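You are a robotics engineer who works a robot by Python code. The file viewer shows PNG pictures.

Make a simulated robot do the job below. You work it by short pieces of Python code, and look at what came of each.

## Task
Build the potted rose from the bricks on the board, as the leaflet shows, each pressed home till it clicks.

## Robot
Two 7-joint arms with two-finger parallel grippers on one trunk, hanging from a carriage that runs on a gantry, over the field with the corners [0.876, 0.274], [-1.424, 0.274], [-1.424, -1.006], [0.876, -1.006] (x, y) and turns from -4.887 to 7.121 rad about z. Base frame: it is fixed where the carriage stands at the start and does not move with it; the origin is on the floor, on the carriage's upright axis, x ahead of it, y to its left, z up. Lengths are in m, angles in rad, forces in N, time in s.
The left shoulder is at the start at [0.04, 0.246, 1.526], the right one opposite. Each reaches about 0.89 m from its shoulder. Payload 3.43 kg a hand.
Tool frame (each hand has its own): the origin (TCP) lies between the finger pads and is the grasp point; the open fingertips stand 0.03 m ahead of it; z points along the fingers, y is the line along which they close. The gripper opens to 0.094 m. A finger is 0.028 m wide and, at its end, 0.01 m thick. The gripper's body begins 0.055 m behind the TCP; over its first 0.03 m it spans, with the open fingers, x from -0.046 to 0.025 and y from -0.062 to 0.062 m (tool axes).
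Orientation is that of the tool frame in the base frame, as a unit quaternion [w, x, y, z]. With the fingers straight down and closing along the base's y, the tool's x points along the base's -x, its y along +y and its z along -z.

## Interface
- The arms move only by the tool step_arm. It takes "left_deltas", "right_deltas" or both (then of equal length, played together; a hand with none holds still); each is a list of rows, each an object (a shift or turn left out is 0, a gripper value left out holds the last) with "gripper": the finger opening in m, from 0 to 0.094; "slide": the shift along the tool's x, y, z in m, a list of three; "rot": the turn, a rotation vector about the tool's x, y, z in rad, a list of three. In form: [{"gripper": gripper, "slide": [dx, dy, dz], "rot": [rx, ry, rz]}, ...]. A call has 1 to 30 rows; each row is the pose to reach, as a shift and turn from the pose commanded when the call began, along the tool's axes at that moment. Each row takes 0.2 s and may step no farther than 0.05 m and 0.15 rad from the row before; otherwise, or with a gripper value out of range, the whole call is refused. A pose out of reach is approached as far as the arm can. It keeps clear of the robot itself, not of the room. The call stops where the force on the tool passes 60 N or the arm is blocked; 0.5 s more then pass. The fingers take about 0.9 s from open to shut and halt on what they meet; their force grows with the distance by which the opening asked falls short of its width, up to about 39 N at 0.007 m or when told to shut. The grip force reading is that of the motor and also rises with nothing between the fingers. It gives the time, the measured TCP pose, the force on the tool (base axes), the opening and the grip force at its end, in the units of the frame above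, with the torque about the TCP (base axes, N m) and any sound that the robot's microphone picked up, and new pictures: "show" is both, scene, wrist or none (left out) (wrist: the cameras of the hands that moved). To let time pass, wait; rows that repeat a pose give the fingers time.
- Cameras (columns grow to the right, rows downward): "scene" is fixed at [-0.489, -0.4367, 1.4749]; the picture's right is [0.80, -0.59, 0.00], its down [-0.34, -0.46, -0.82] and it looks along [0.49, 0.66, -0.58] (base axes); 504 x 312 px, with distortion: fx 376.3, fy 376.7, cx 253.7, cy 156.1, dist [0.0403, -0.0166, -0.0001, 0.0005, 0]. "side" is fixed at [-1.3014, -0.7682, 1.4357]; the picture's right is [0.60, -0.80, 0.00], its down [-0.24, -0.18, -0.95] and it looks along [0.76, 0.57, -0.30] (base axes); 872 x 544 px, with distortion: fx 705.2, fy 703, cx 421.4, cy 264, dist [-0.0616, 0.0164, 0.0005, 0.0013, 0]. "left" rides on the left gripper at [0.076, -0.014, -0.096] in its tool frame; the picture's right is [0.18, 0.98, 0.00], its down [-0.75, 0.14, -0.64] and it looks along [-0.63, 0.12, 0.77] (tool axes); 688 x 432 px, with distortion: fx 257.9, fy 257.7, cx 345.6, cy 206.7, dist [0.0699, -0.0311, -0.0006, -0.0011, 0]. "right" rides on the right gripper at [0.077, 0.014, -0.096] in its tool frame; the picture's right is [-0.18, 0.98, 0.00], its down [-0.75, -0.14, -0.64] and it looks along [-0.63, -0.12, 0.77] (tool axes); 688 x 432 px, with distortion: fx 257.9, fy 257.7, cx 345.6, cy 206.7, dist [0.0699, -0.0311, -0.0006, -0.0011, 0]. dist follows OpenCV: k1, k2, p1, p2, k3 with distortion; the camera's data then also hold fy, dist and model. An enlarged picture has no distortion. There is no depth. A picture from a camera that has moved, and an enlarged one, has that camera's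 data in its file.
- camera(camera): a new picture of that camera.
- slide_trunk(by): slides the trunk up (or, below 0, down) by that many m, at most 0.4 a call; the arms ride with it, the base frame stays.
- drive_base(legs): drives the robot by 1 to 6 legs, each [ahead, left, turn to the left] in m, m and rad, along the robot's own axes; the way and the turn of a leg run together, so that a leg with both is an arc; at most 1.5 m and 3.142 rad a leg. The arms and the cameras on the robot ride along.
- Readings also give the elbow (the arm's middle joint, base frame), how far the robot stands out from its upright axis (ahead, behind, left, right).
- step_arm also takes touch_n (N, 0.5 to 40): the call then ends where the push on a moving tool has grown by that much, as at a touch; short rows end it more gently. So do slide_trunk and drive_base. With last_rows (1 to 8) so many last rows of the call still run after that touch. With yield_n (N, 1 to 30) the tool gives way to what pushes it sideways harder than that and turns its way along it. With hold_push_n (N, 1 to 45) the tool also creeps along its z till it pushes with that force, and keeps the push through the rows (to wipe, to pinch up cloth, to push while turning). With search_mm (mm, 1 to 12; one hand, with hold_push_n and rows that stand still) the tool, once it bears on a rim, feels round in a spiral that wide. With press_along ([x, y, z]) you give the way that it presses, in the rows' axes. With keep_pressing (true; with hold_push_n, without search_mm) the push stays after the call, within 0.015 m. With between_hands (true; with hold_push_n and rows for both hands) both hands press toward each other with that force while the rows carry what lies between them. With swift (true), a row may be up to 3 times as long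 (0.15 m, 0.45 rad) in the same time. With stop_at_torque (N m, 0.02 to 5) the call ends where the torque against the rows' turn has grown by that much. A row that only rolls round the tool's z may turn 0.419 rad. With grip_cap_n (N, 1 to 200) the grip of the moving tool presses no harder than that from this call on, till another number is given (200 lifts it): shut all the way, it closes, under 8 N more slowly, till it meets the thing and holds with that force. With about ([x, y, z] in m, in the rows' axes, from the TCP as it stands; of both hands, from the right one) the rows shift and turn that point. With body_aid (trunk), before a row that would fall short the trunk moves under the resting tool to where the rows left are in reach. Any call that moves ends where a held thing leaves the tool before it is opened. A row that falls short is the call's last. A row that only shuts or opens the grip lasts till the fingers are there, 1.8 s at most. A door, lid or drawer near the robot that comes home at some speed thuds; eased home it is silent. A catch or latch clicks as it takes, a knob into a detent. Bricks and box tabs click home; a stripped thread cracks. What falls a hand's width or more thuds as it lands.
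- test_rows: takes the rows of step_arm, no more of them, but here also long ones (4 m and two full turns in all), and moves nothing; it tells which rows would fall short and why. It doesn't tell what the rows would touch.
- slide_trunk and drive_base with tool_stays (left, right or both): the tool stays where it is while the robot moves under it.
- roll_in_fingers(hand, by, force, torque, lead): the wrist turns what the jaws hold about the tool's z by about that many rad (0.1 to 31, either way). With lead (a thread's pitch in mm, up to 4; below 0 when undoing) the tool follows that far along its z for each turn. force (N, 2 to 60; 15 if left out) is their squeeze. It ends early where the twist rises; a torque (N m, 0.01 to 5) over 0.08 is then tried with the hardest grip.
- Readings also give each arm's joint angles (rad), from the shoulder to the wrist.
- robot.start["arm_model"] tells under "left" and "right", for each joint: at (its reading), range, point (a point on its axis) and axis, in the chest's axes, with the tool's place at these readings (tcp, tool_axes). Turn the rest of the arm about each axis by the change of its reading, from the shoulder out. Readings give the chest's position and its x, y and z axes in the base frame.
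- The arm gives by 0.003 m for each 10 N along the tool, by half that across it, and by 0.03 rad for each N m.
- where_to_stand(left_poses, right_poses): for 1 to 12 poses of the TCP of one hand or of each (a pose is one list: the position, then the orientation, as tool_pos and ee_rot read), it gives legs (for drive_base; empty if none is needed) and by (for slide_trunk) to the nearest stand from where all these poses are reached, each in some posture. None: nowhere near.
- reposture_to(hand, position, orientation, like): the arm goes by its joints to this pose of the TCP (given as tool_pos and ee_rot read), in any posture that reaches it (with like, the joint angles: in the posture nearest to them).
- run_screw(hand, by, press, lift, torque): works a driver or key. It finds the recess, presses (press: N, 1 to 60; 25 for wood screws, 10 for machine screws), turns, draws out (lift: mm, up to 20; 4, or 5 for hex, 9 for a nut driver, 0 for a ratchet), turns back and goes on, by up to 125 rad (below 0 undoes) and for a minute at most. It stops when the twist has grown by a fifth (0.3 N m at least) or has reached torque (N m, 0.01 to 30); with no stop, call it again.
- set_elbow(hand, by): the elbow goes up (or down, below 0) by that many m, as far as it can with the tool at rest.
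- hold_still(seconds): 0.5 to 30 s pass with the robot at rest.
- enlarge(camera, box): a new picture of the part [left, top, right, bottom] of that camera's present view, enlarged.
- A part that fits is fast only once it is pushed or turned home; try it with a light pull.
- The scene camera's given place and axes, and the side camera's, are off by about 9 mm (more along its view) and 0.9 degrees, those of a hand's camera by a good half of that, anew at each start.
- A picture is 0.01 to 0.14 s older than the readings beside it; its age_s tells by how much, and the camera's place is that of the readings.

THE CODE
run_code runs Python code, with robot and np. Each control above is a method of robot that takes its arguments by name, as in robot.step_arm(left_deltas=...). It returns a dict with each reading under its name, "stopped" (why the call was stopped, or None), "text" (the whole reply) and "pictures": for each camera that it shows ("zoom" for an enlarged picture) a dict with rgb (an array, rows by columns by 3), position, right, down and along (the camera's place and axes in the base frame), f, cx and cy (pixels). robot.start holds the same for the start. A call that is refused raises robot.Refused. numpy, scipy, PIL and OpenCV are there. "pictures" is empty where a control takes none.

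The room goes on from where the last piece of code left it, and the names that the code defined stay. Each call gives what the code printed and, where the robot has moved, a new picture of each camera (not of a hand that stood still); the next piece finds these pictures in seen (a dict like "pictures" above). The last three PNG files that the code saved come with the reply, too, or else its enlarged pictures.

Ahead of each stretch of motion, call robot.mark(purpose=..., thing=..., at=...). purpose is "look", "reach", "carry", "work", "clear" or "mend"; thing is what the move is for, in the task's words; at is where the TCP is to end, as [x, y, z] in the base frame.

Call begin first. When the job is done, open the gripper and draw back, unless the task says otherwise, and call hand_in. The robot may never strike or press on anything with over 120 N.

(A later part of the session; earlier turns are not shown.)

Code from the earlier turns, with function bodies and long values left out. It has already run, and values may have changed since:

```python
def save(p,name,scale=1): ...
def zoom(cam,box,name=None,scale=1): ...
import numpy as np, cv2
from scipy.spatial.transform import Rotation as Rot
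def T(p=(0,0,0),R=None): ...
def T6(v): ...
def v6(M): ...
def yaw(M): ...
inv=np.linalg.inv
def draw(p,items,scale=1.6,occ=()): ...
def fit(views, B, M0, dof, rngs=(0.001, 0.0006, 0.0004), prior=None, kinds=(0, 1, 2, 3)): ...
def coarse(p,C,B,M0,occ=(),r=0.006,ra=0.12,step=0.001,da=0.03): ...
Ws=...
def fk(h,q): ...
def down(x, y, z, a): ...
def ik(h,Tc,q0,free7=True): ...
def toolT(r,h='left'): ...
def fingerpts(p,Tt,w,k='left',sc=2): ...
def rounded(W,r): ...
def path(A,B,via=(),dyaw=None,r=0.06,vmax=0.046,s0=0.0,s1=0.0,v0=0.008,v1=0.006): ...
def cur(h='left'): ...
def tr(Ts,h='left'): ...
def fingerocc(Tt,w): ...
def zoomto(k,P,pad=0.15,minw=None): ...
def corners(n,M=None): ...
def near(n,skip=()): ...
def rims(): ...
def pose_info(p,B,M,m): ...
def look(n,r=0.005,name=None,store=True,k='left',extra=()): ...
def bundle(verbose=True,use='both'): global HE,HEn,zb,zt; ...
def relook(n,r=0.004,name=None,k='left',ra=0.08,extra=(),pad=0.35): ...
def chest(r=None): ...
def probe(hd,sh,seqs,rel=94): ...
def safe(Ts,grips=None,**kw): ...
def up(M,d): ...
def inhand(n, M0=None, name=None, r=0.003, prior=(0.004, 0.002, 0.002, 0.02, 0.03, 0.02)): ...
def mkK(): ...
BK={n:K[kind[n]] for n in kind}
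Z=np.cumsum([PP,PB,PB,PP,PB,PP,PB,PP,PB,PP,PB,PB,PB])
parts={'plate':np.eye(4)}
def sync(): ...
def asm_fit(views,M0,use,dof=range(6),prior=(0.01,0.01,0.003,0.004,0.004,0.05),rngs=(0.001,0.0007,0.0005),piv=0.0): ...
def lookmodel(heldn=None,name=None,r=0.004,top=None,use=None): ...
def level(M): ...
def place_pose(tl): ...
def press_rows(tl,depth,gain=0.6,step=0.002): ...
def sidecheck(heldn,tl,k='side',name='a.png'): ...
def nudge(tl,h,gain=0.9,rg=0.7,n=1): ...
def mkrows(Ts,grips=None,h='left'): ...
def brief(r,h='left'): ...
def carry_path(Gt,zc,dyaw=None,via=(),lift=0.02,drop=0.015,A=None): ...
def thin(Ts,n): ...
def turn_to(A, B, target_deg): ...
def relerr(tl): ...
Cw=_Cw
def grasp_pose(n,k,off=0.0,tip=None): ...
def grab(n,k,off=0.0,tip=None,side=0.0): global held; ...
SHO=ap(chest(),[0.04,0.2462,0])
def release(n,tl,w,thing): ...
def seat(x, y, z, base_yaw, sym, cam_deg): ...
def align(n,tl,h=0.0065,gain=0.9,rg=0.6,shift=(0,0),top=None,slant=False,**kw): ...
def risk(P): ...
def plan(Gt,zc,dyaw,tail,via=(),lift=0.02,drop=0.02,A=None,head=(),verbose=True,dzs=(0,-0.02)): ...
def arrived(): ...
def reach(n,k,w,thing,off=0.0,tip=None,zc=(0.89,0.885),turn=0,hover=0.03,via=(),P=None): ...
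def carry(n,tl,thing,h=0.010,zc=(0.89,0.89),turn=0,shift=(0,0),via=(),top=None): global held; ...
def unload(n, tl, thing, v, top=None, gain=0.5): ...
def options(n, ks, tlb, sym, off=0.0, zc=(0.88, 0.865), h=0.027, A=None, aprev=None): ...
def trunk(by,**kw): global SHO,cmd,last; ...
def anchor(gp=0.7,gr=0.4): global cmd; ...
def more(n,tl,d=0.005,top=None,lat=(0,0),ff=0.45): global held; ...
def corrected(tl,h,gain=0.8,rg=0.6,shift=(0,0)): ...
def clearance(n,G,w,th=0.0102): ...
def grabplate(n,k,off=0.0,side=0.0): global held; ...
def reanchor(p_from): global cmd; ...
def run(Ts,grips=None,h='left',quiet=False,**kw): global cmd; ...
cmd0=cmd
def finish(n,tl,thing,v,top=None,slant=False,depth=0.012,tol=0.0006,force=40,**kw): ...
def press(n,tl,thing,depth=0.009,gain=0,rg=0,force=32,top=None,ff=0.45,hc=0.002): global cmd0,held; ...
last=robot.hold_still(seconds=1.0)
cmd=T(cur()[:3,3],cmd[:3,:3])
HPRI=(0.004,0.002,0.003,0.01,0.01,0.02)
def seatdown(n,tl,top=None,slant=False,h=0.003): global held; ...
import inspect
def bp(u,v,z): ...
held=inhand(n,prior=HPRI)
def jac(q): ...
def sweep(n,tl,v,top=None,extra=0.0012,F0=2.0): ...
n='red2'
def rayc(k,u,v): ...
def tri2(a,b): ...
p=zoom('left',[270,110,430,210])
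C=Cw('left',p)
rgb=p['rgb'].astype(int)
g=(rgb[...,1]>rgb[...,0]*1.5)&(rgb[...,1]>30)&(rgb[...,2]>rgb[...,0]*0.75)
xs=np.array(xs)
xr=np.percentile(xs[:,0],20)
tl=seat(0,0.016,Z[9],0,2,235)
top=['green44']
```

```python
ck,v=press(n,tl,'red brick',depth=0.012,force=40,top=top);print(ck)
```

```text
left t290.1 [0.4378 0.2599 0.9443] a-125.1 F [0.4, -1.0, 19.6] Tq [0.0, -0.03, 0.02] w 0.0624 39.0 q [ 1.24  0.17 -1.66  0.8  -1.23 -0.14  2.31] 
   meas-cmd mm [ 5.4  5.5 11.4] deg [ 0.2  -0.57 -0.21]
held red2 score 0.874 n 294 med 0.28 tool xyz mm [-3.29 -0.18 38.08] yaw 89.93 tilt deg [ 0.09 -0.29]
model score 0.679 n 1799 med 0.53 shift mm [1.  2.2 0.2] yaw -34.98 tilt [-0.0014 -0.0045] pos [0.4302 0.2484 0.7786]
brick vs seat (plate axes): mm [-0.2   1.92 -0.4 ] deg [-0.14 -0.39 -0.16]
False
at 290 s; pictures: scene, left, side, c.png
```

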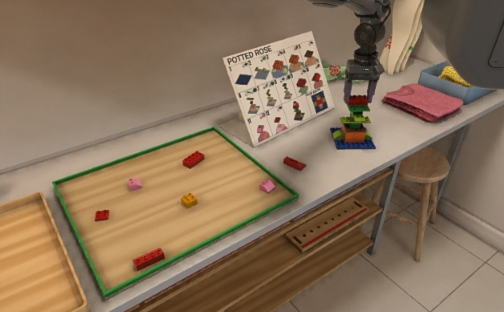

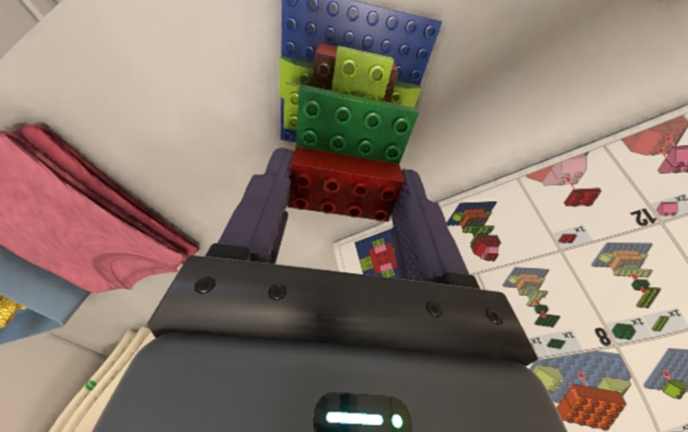

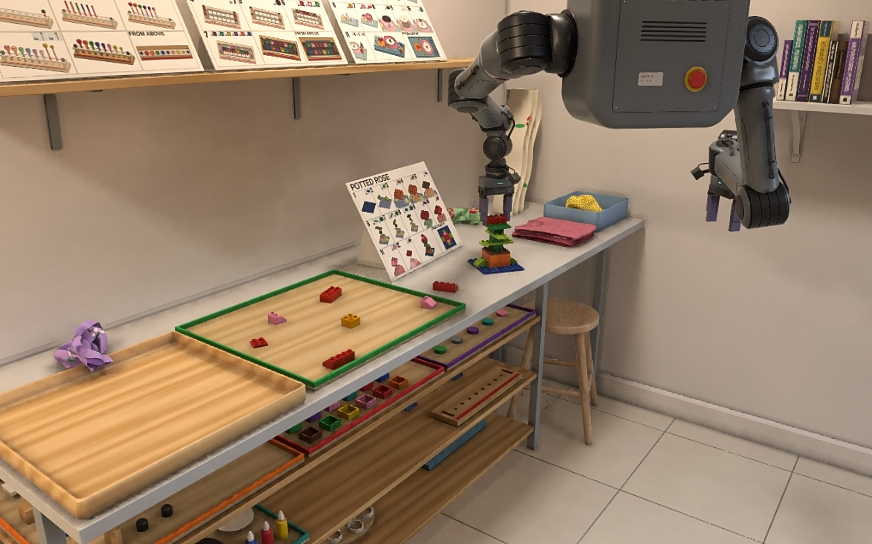

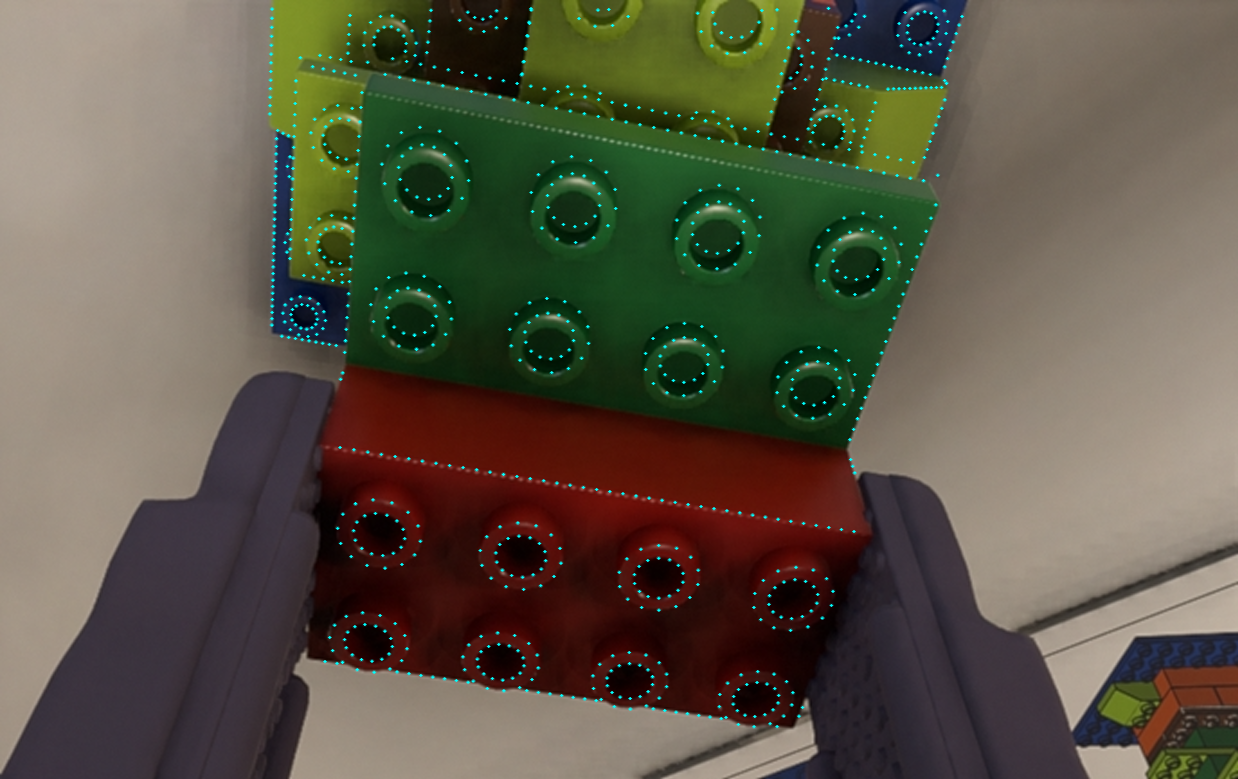

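```python
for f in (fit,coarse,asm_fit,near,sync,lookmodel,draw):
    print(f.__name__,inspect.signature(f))
def partfit(o,heldn=None,M0=None,name=None,r=0.004,pr=(0.004,0.004,0.002,0.03,0.03,0.02),pad=0.2):
    M0=Ws['plate']@parts[o] if M0 is None else M0
    p=zoomto('left',corners(o,M0),pad=pad);C=Cw('left',p)
    occ=fingerocc(cur(),last['left_grip_width'])+[(BK[k],Ws['plate']@parts[k]) for k in parts if k!=o and parts[k][2,3]>=parts[o][2,3]]
    if heldn: occ=occ+[(BK[heldn],cur()@held)]
    M,sc=coarse(p,C,BK[o],M0,occ,r=r,ra=0.02,step=0.0005,da=0.01)
    M,info=fit([(p,C,occ)],BK[o],M,range(6),rngs=(0.001,0.0007,0.0005,0.0004),prior=pr,kinds=(0,1,2))
    d=v6(inv(Ws['plate']@T(parts[o][:3,3]))@M@inv(T((0,0,0),parts[o][:3,:3])))
    print(o,'score',sc,'n',info['n'],'med',info['med'],'vs rigid model mm',np.round(d[:3]*1e3,2),'deg',np.round(np.degrees(d[3:]),2))
    if name: save(draw(p,[(BK[o],C@M)],1.6,[(S_,C@Mo) for S_,Mo in occ]),name)
    return M
def reltop(M,o,tl):
    W=M@inv(parts[o]);d=v6(inv(W@T(tl[:3,3]))@cur()@held@inv(T((0,0,0),tl[:3,:3])))
    print('held vs its seat on',o,'mm',np.round(d[:3]*1e3,2),'deg',np.round(np.degrees(d[3:]),2));return d
print(type(near('green44')[0][0]),type(BK['green44']))
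Mg=partfit('green44',n,name='a.png');d=reltop(Mg,'green44',tl)
M2=partfit('limeplate2',n)
zoom('side',[465,195,530,280],'b.png',1.4)
```

```text
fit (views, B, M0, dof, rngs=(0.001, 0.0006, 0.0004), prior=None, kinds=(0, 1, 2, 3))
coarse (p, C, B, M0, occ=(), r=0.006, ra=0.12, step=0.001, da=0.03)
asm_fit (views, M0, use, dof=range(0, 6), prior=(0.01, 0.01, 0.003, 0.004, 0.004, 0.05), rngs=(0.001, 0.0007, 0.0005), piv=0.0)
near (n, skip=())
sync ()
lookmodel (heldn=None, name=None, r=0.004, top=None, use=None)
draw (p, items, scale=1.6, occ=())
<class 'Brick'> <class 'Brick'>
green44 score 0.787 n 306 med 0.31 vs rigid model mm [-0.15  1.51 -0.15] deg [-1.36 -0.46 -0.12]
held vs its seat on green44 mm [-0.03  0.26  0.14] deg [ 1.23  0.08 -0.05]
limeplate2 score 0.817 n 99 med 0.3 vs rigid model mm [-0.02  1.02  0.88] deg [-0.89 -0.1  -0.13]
at 290 s; pictures: a.png, b.png
```

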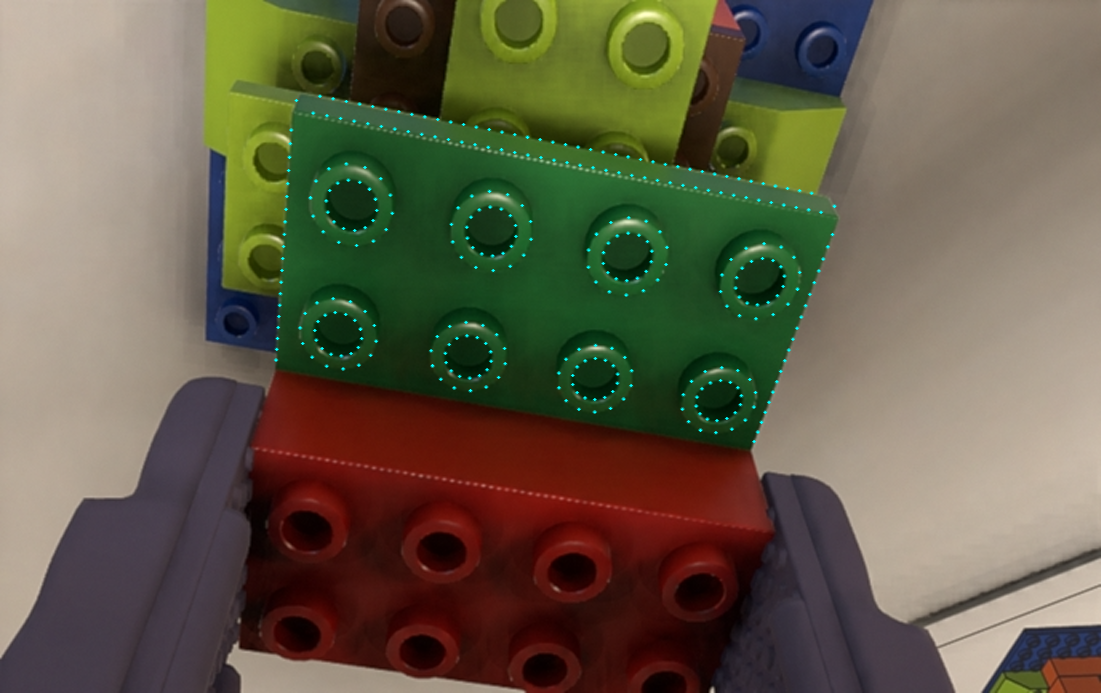

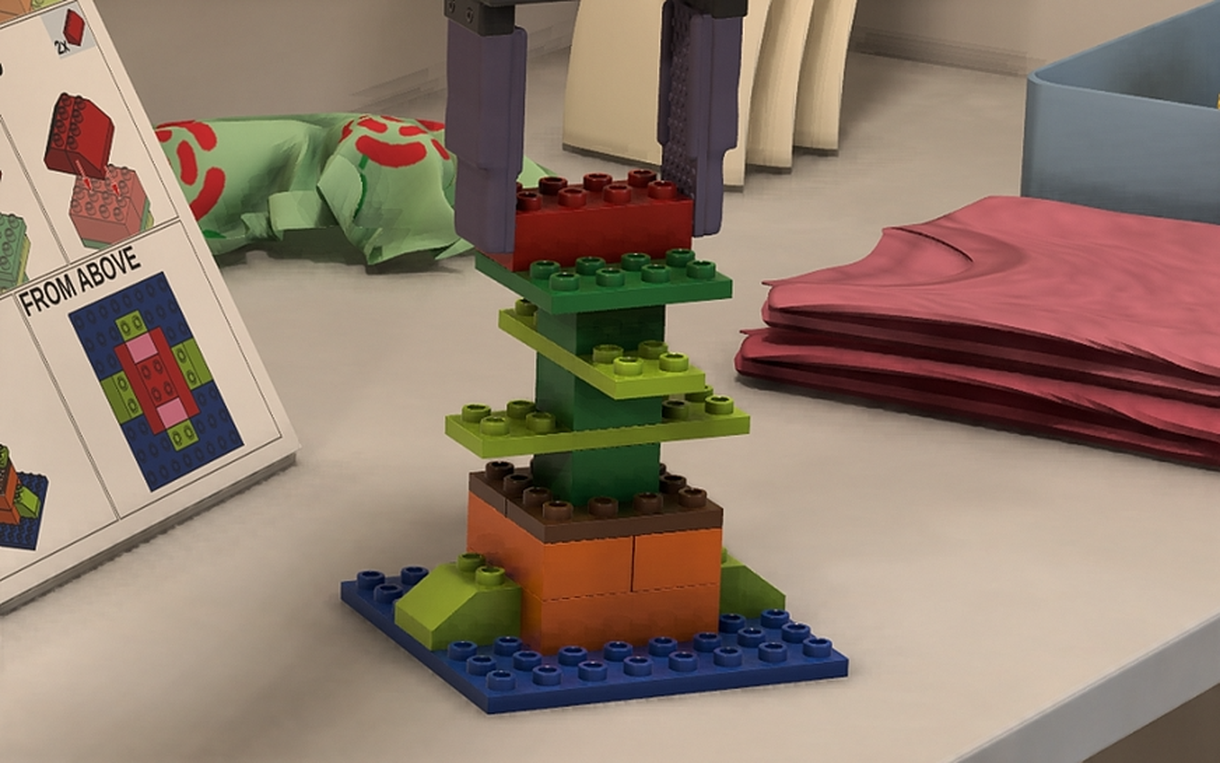

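```python
def more2(n,tl,d,lat,o,ff=0.45):
    global held
    rad=cmd[:3,3]-SHO;rad[2]=0;rad/=np.linalg.norm(rad);l=Ws['plate'][:3,:3]@np.r_[lat,0]
    run([T((np.array([0,0,-d])-rad*ff*d)*f+l*g)@cmd for f,g in ((0.3,0.6),(0.7,1),(1,1))]);ck='click' in last['text']
    held=inhand(n,prior=HPRI);M=partfit(o,n,name='a.png');return ck,reltop(M,o,tl)
ck,d=more2(n,tl,0.004,(0,-0.0028),'green44');print(ck)
```

```text
left t290.9 [0.4366 0.2593 0.9452] a-125.1 F [3.4, 4.3, 25.8] Tq [-0.02, -0.04, -0.03] w 0.0624 39.1 q [ 1.23  0.19 -1.65  0.84 -1.23 -0.16  2.33] 
   meas-cmd mm [ 7.3  8.2 16.3] deg [ 0.66 -0.72 -0.21]
held red2 score 0.89 n 296 med 0.28 tool xyz mm [-3.28 -0.19 38.05] yaw 89.92 tilt deg [ 0.09 -0.27]
green44 score 0.823 n 305 med 0.34 vs rigid model mm [-0.89  0.69  0.67] deg [-0.96 -0.34 -0.15]
held vs its seat on green44 mm [-0.04  0.24  0.17] deg [ 1.31  0.11 -0.02]
False
at 291 s; pictures: scene, side, a.png
```

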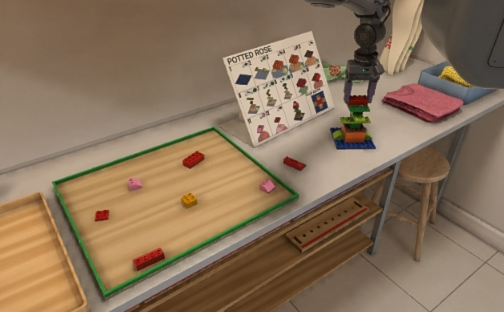

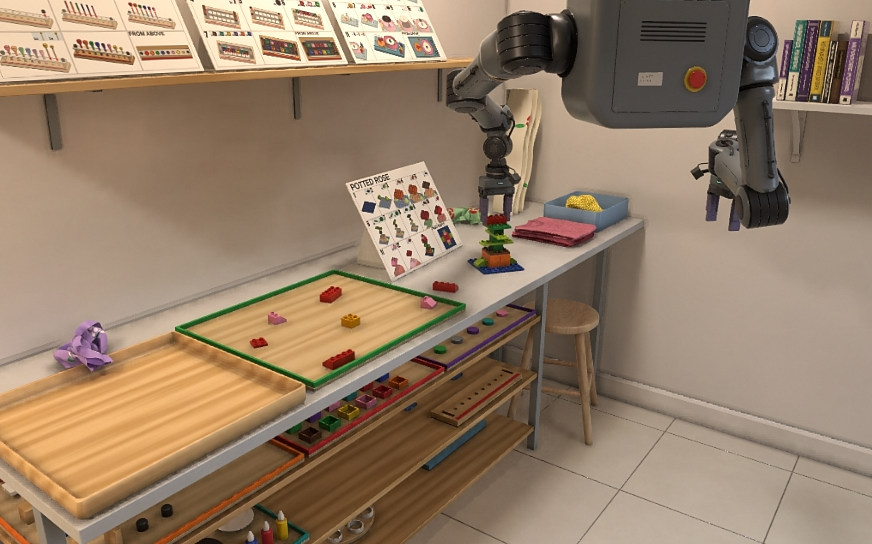

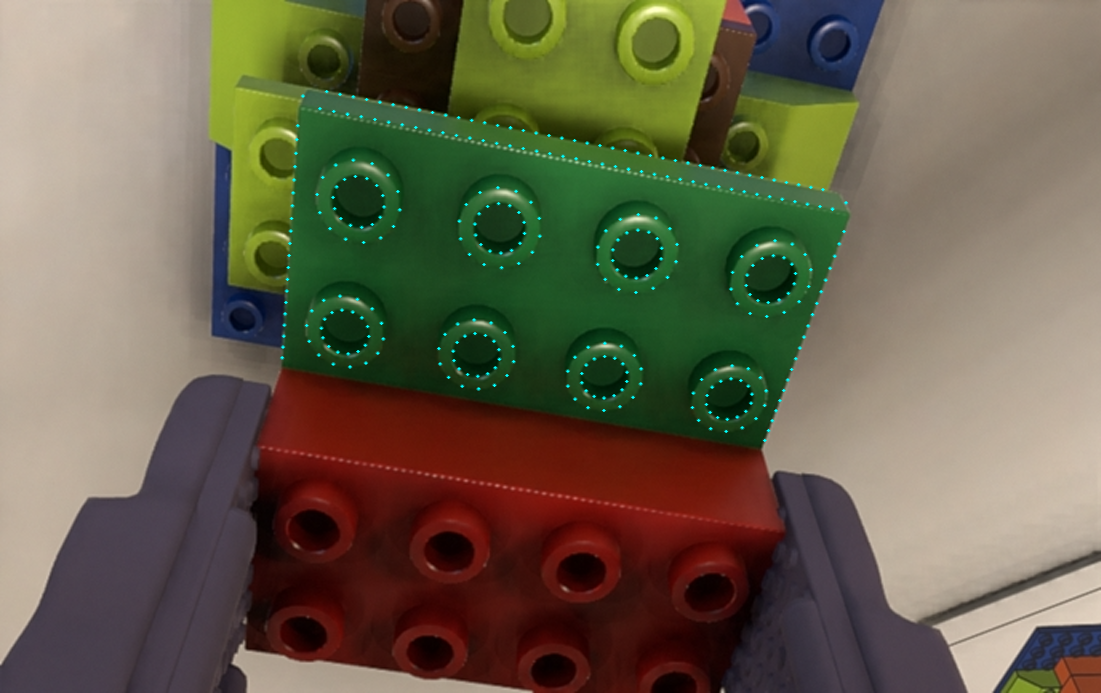

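```python
print([k for k in last if 'torque' in k])
def cop():
    F=np.array(last['left_wrist_force']);Tq=np.array(last[[k for k in last if 'torque' in k and 'left' in k][0]]);B=cur()@held;r0=B[:3,3]-cur()[:3,3]
    t=Tq-np.cross(r0,F);r=np.array([-t[1]/F[2],t[0]/F[2],0]);R=Ws['plate'][:3,:3]
    print('F plate axes',np.round(R.T@F,1),'centre of pressure from the brick middle, mm',np.round((R.T@r)[:2]*1e3,1))
cop()
def rock(n,tl,o,deg,d,piv=(0,0),lat=(0,0),ff=0.3,axis=0):
    global held
    R=Ws['plate'][:3,:3];c=(cmd@held)[:3,3]+R@np.r_[piv,0];rad=cmd[:3,3]-SHO;rad[2]=0;rad/=np.linalg.norm(rad);P=[]
    for f in (0.35,0.7,1):
        Q=Rot.from_rotvec(R[:,axis]*np.radians(deg)*f).as_matrix()
        P.append(T((np.array([0,0,-d])-rad*ff*d+R@np.r_[lat,0])*f)@T(c-Q@c,Q)@cmd)
    run(P);ck='click' in last['text'];cop()
    held=inhand(n,prior=HPRI);M=partfit(o,n,name='a.png');return ck,reltop(M,o,tl)
ck,d=rock(n,tl,'green44',-1.6,0.0015,piv=(0,-0.012));print(ck)
```

```text
['left_ft_torque', 'right_ft_torque']
F plate axes [ 0.3  5.6 25.8] centre of pressure from the brick middle, mm [  1.  -11.7]
left t291.7 [0.438  0.2596 0.9436] a-125.1 F [2.2, 2.6, 30.2] Tq [0.19, -0.09, -0.01] w 0.0624 39.0 q [ 1.23  0.15 -1.66  0.77 -1.24 -0.12  2.3 ] 
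   > heard: click
   meas-cmd mm [ 8.4  7.9 16.5] deg [ 0.78 -0.84 -0.21]
F plate axes [ 0.3  3.5 30.2] centre of pressure from the brick middle, mm [-1.8 -0.3]
held red2 score 0.895 n 297 med 0.28 tool xyz mm [-3.29 -0.18 38.05] yaw 89.93 tilt deg [ 0.09 -0.24]
green44 score 0.816 n 305 med 0.28 vs rigid model mm [ 0.11  0.72 -0.64] deg [-1.56 -0.32 -0.19]
held vs its seat on green44 mm [-0.06  0.25 -0.03] deg [0.5  0.05 0.02]
True
at 292 s; pictures: scene, side, a.png
```

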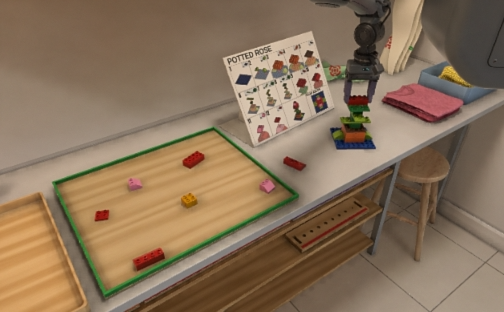

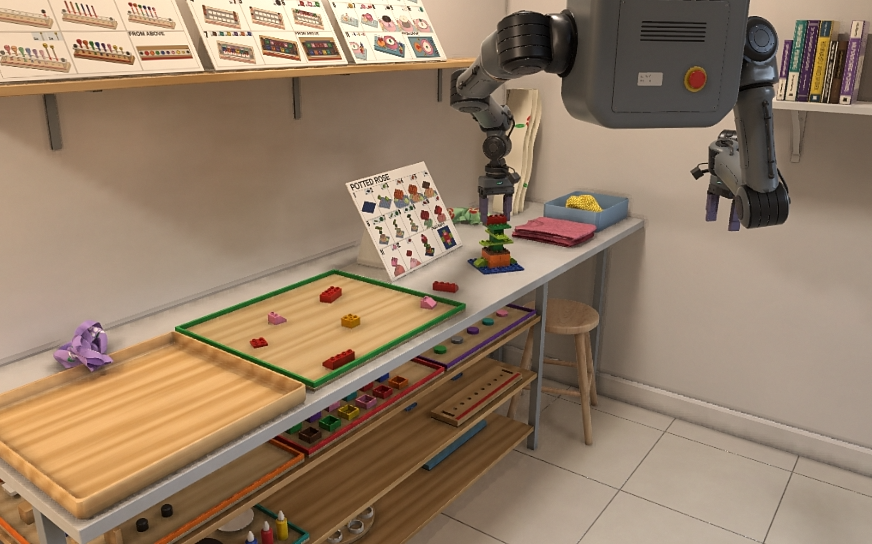

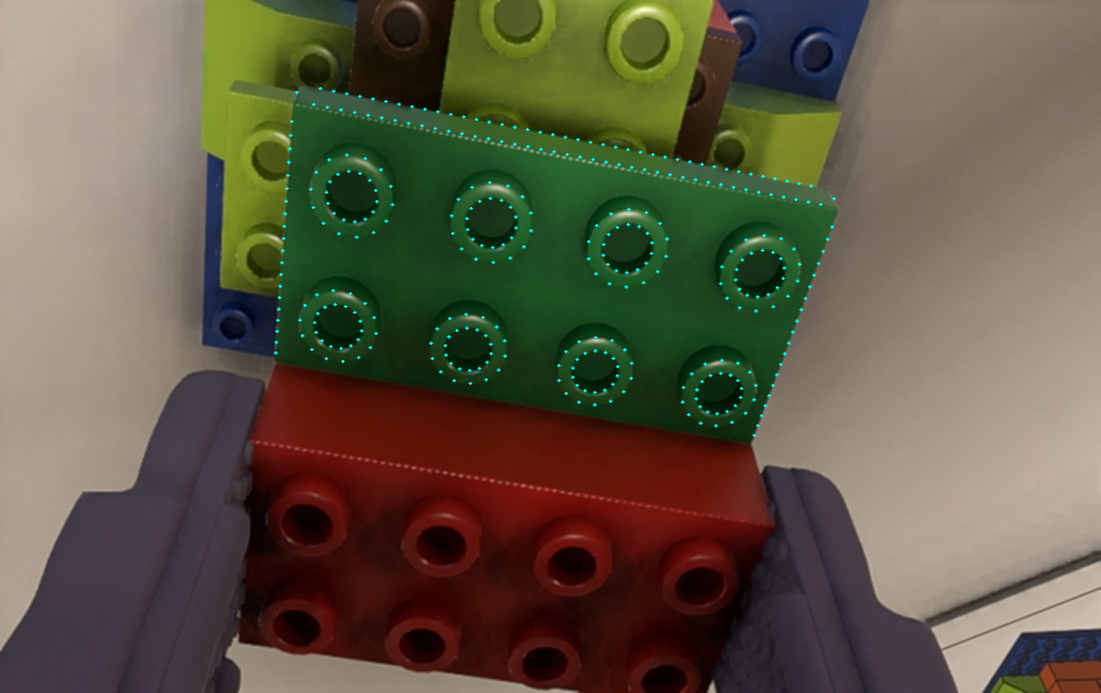

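```python
def release(n,tl,w,thing,dz=0.0003):
    A=cur();B=cmd.copy();B[:3,:3]=cmd0[:3,:3]
    if last['left_wrist_force'][2]>4: B[:2,3]=0.5*(cmd0[:2,3]+A[:2,3])
    B[2,3]=A[2,3]+dz
    robot.mark(purpose='clear',thing=thing,at=B[:3,3].tolist())
    mid=cmd@T6(v6(inv(cmd)@B)*0.5)
    run([mid,B,B],[None,None,w])
    parts[n]=tl;sync();lookmodel(r=0.006)
release(n,tl,0.078,'red brick',dz=0.0008);anchor(0.7,0)
Mg=partfit('green44');Mr=partfit('red2',name='a.png');M2=partfit('limeplate2')
z=zoom('side',[470,200,525,275],'b.png',1.4)
```

```text
left t292.7 [0.4379 0.2606 0.947 ] a-125.1 F [0.0, 0.1, 0.3] Tq [0.0, -0.01, -0.02] w 0.078 0.0 q [ 1.24  0.15 -1.65  0.75 -1.25 -0.12  2.29] 
   meas-cmd mm [0.1 1.8 2.6] deg [-0.53  0.08 -0.21]
model score 0.677 n 1264 med 0.63 shift mm [-0.5 -0.4 -0.5] yaw -34.84 tilt [-0.0031 -0.0018] pos [0.4296 0.248  0.7781]
green44 score 0.788 n 299 med 0.33 vs rigid model mm [-0.22  0.84  1.6 ] deg [-1.22 -0.05 -0.28]
red2 score 0.882 n 347 med 0.3 vs rigid model mm [-0.23  1.3   1.07] deg [-0.85  0.03 -0.24]
limeplate2 score 0.815 n 101 med 0.28 vs rigid model mm [-0.37 -0.79  0.72] deg [-3.43  1.14 -0.1 ]
at 293 s; pictures: scene, left, side, a.png, b.png
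```

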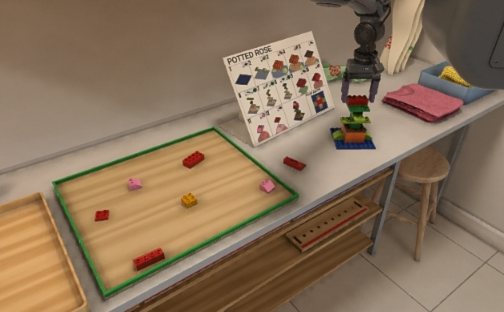

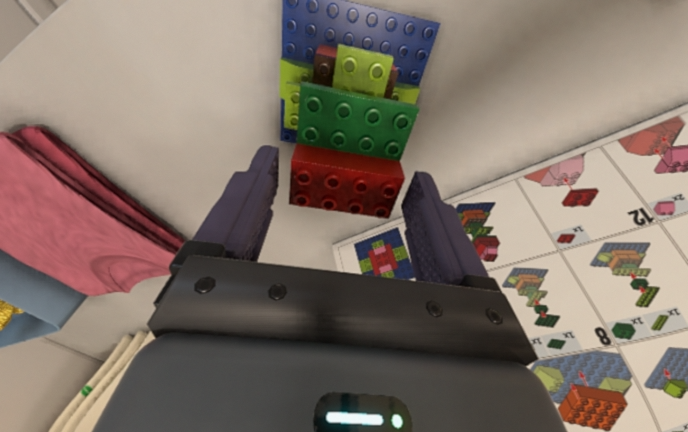

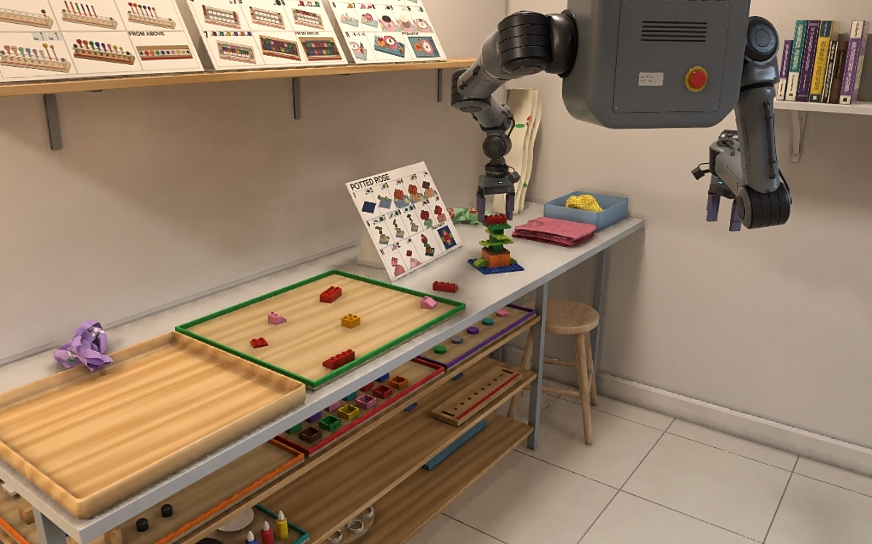

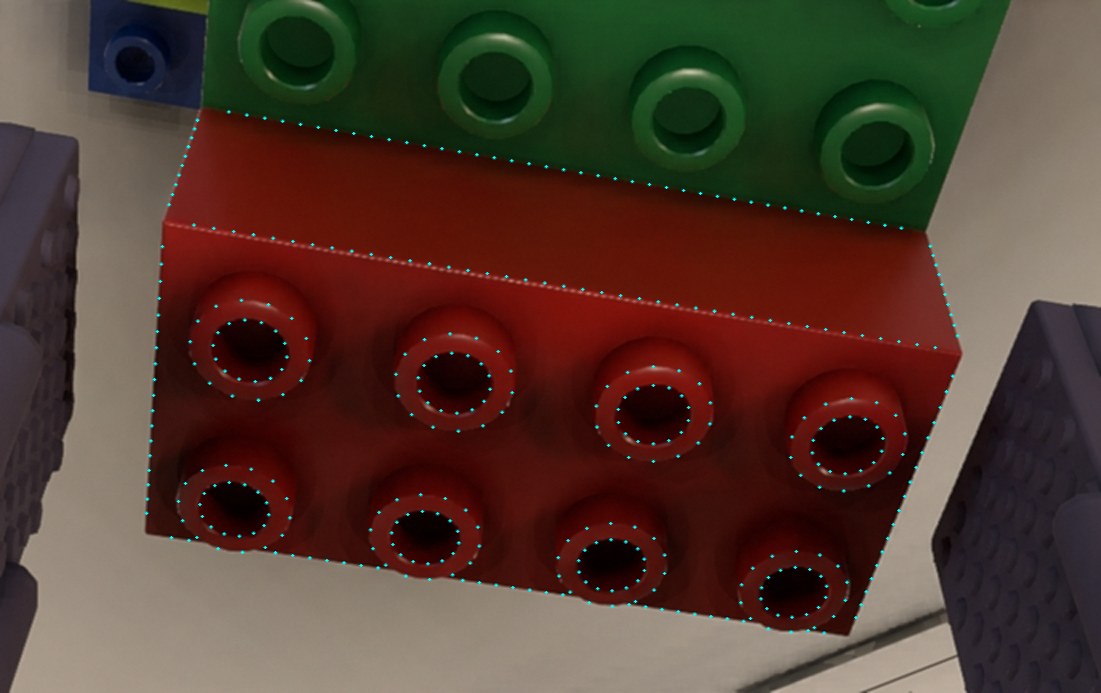

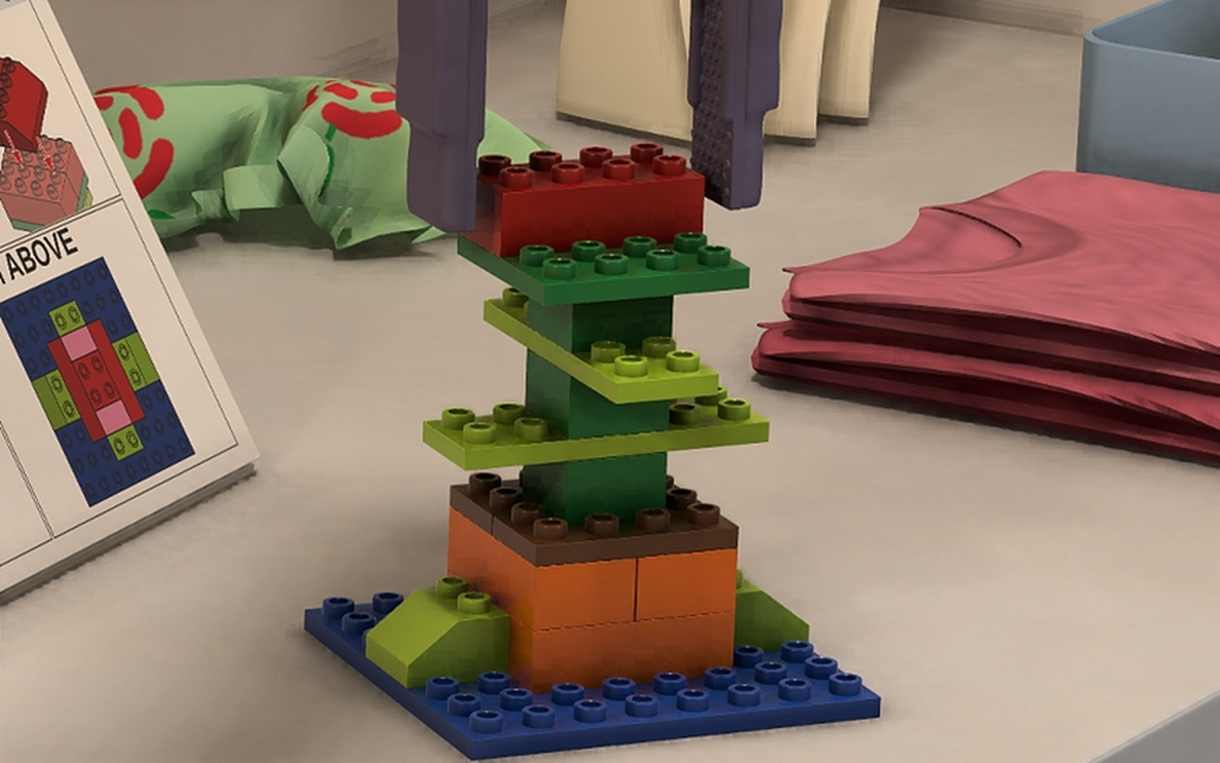

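```python
lookmodel(name='a.png',r=0.003,use=['plate','limeslope1','limeslope2','orange1','orange2','orange3','orange4','brown1','brown2'])
for o in ('brown1','limeplate1','limeplate2','green44','red2'):
    try:
        M=partfit(o,pr=(0.004,0.004,0.00002,0.0002,0.0002,0.01),r=0.003)
        M=partfit(o,r=0.003)
    except Exception as e: print(o,e)
zoom('left',[270,20,430,170],'b.png',2)
```

```text
model score 0.679 n 812 med 0.49 shift mm [ 0.1  0.2 -0.4] yaw -34.78 tilt [-0.0085 -0.0008] pos [0.4297 0.2481 0.7777]
brown1 score 0.719 n 62 med 0.47 vs rigid model mm [-0.08  0.36  0.  ] deg [-0.   -0.    0.89]
brown1 score 0.721 n 74 med 0.49 vs rigid model mm [-0.32 -1.25  1.2 ] deg [-7.39  1.12  0.82]
limeplate1 score 0.801 n 86 med 0.41 vs rigid model mm [0.57 1.24 0.  ] deg [ 0.   -0.   -0.32]
limeplate1 score 0.804 n 86 med 0.35 vs rigid model mm [0.35 0.96 1.3 ] deg [ 0.41  0.4  -0.38]
limeplate2 score 0.79 n 83 med 0.52 vs rigid model mm [0.46 0.32 0.  ] deg [-0.   -0.   -0.42]
limeplate2 score 0.8 n 100 med 0.27 vs rigid model mm [ 0.49 -0.78  1.73] deg [-3.4   0.58 -0.44]
green44 score 0.765 n 300 med 0.48 vs rigid model mm [0.41 1.41 1.75] deg [-0.    0.   -0.38]
green44 score 0.759 n 303 med 0.36 vs rigid model mm [0.44 0.94 1.95] deg [-1.45  0.23 -0.32]
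red2 score 0.906 n 352 med 0.51 vs rigid model mm [0.55 1.76 1.33] deg [-0.25  0.   -0.5 ]
red2 score 0.902 n 349 med 0.29 vs rigid model mm [0.49 1.35 1.49] deg [-1.    0.3  -0.32]
at 293 s; pictures: a.png, b.png
```

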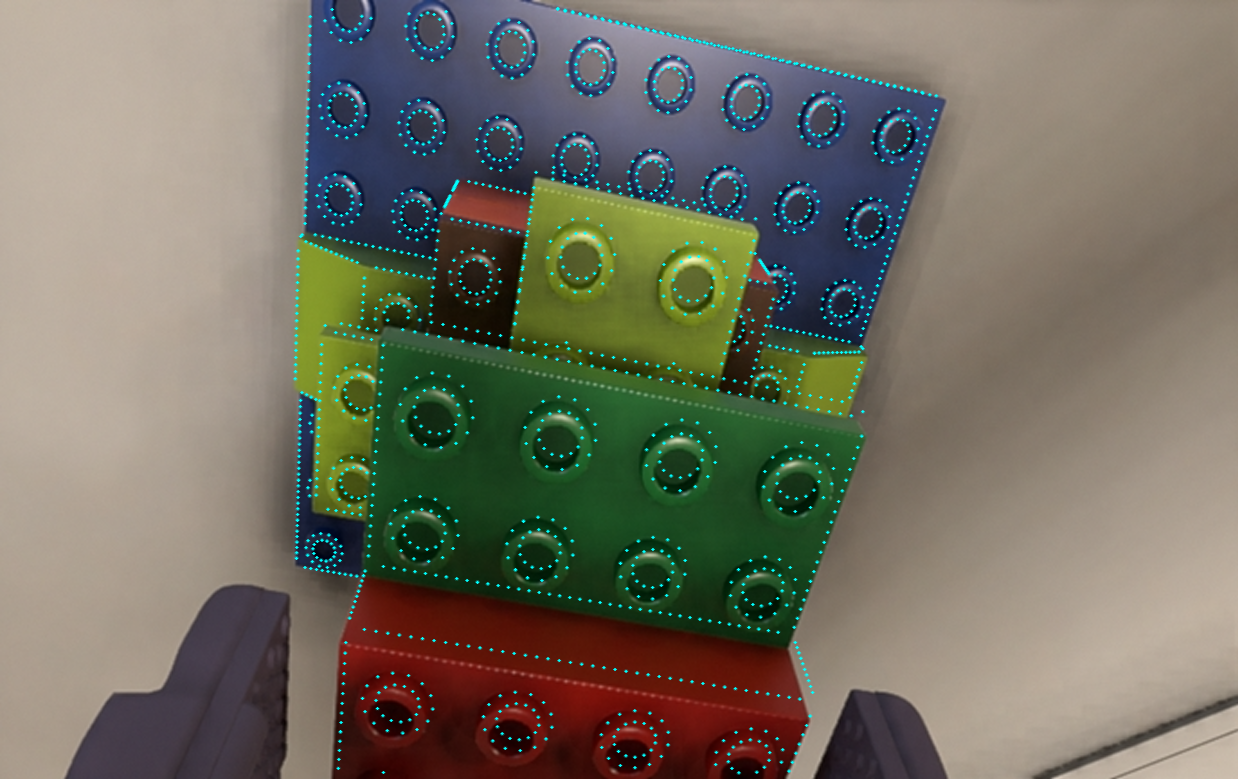

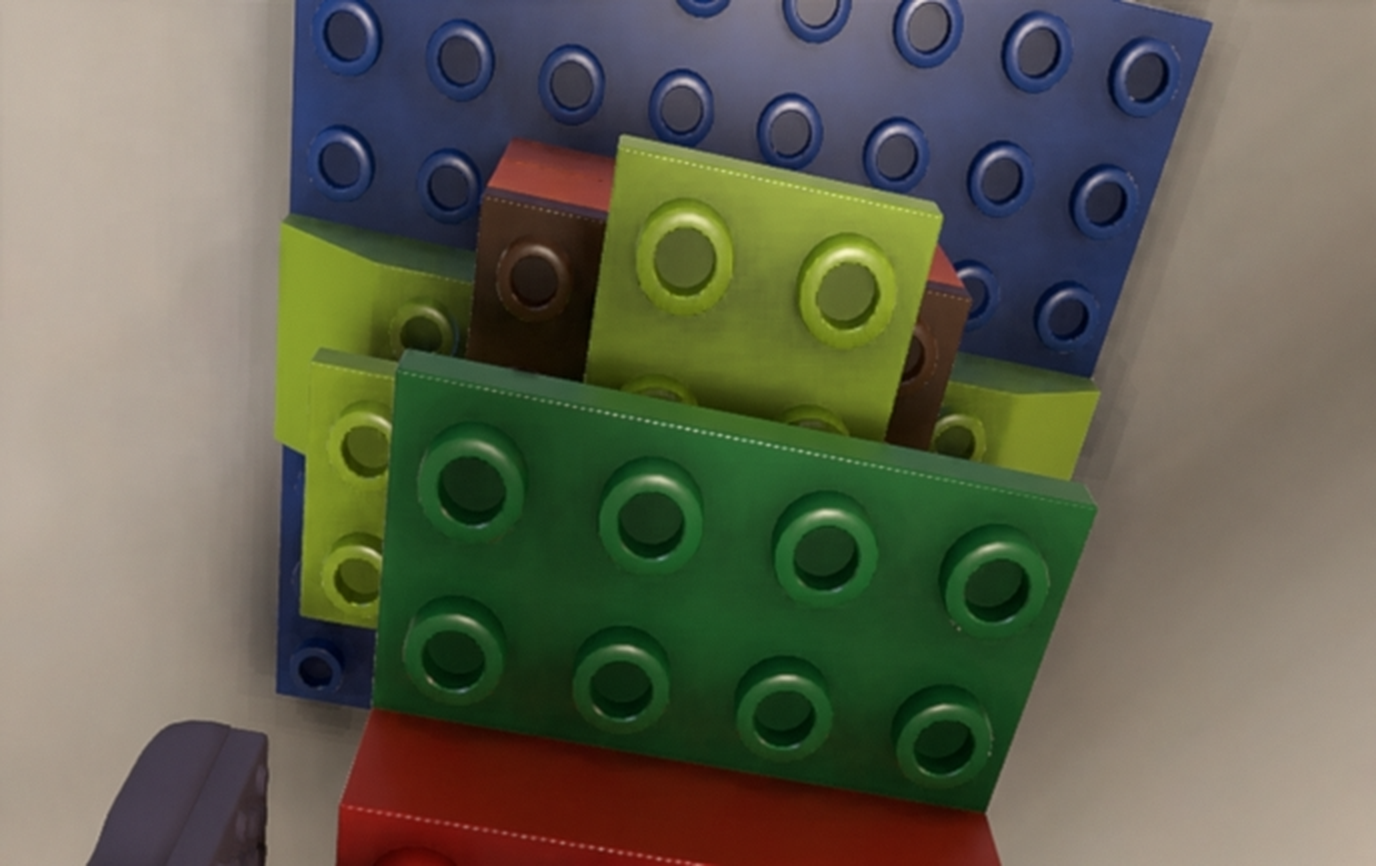

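```python
def layers(name='b.png',box=(470,200,525,275),names=None,k='side'):
    p=zoom(k,box);C=Cw(k,p);W=level(Ws['plate']);out={}
    allp=[(BK[o],W@parts[o]) for o in parts]
    M,sc=coarse(p,C,BK['plate'],W,allp[1:],r=0.008,ra=0.0001,step=0.001,da=0.02)
    W,info=fit([(p,C,[(BK[o],M@parts[o]) for o in parts if o!='plate'])],BK['plate'],M,[0,2,5],rngs=(0.002,0.0015,0.001));print('plate',sc,info['n'],np.round((W-level(Ws['plate']))[:3,3]*1e3,1))
    items=[]
    for o in (names or parts):
        occ=[(BK[q],W@parts[q]) for q in parts if q!=o]+fingerocc(cur(),last['left_grip_width'])
        B0=W@parts[o];ax=0 if abs(parts[o][0,0])>0.5 else 1
        M,info=fit([(p,C,occ)],BK[o],B0,[ax,2],rngs=(0.002,0.0015,0.001),kinds=(0,1,2));out[o]=M
        print('%-11s n %4d med %.2f'%(o,info['n'],info['med']),np.round(W[:3,:3].T@(M-B0)[:3,3]*1e3,2))
    save(p,name,1.6);return p
p=layers()
z=zoom('side',[482,208,514,262],'c.png',1.6)
```

```text
plate 0.803 953 [ 2.   1.  -0.2]
plate       n  794 med 0.49 [ 0.07 -0.    0.06]
limeslope2  n  147 med 0.31 [-0.13  0.    0.16]
limeslope1  n   35 med 0.32 [ 0.29  0.   -0.01]
numpy/_core/fromnumeric.py:3860: RuntimeWarning: Mean of empty slice.
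  return _methods._mean(a, axis=axis, dtype=dtype,
numpy/_core/_methods.py:144: RuntimeWarning: invalid value encountered in scalar divide
  ret = ret.dtype.type(ret / rcount)
orange4     n    0 med nan [      17.89       -0.   -3108799.  ]
orange3     n    0 med nan [0. 0. 0.]
orange2     n    0 med nan [  -0.     -0.   6591.91]
orange1     n    0 med nan [      2.63       0.   -214076.96]
brown1      n  230 med 0.47 [0.04 0.   0.53]
brown2      n   87 med 0.32 [0.06 0.   0.41]
green2      n    0 med nan [     -1.5       0.  -548837. ]
limeplate1  n  240 med 0.48 [-0.04  0.    0.52]
green1      n    0 med nan [      0.4       0.  -225245. ]
limeplate2  n  185 med 0.47 [-0.03 -0.    0.71]
green3      n    0 med nan [     -218.23         0.   -10776573.01]
green44     n  293 med 0.47 [-0.08 -0.    0.91]
red2        n  308 med 0.47 [-0.19  0.    0.53]
at 293 s; pictures: b.png, c.png
```

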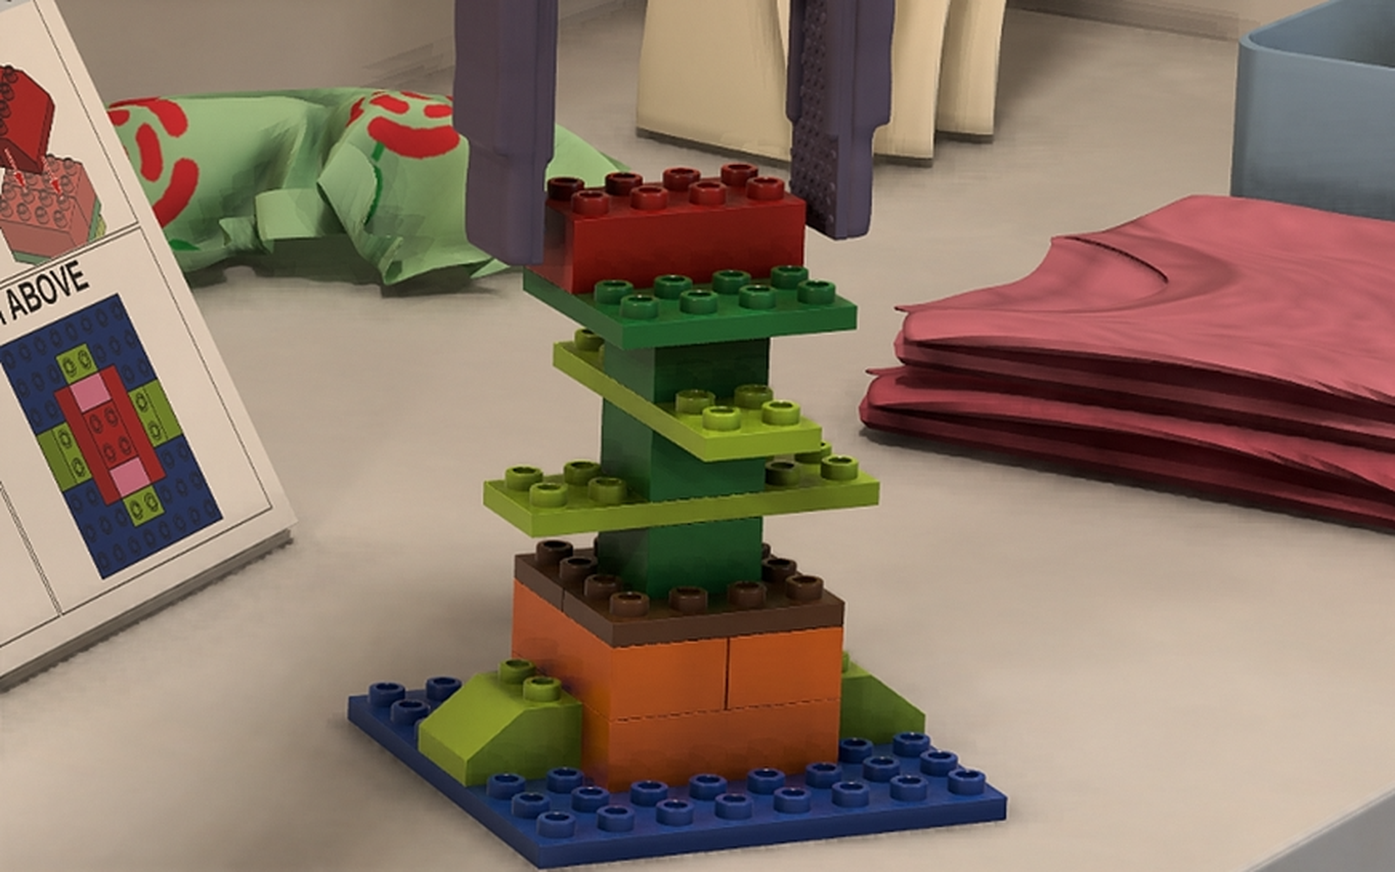

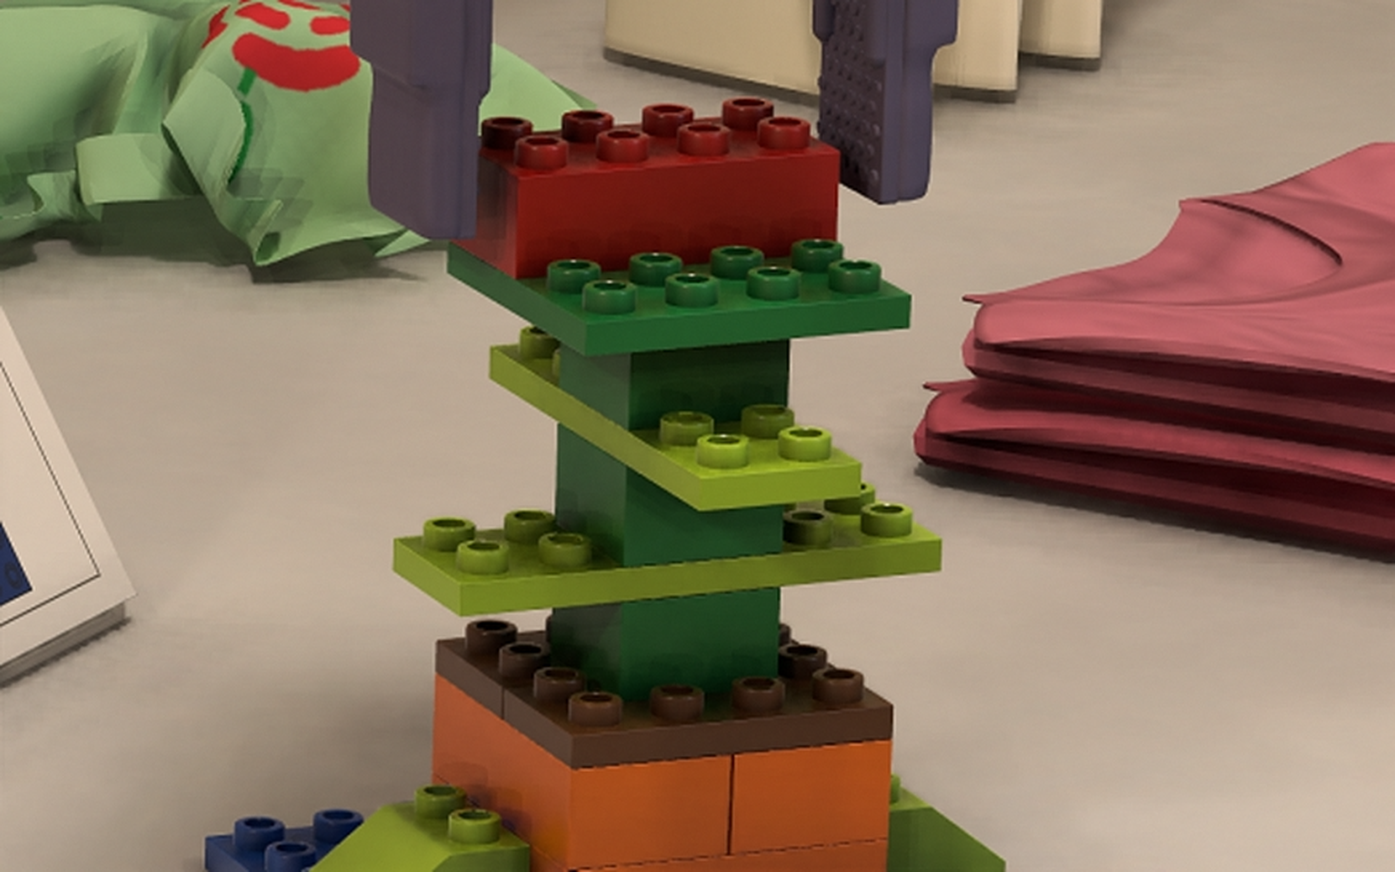

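```python
lookmodel(r=0.004)
n='red1';print(np.degrees(yaw(Ws[n])),clearance(n,grasp_pose(n,3),0.078))
reach(n,3,0.078,'red brick',zc=(0.982,0.88),turn=52,via=[np.array([0.10,0.33,0.90])])
print(last['left_elbow'])
```

```text
model score 0.691 n 1276 med 0.6 shift mm [ 0.1  0.  -0. ] yaw -34.91 tilt [-0.0035 -0.002 ] pos [0.4298 0.2482 0.7777]
17.20543553027716 {'rim': np.float64(97.7)}
plan rows 17 turn 52 (0, 0, 0, 0, np.float64(1.0))
left t296.5 [-0.0784  0.4322  0.8566] a-72.8 F [-0.5, 0.8, 0.0] Tq [0.0, -0.01, 0.01] w 0.078 0.1 q [ 0.84  1.14 -1.57  1.   -0.84  0.1   2.49] 
   meas-cmd mm [ 1.  -0.5 -2.5] deg [-0.09  0.07 -0.05]
red1 left score 0.747 n 357 med 0.37 shift mm [0.3 0.6] deg -0.08
[-0.1541, 0.2285, 1.3084]
at 297 s; pictures: scene, left, side, a.png
```

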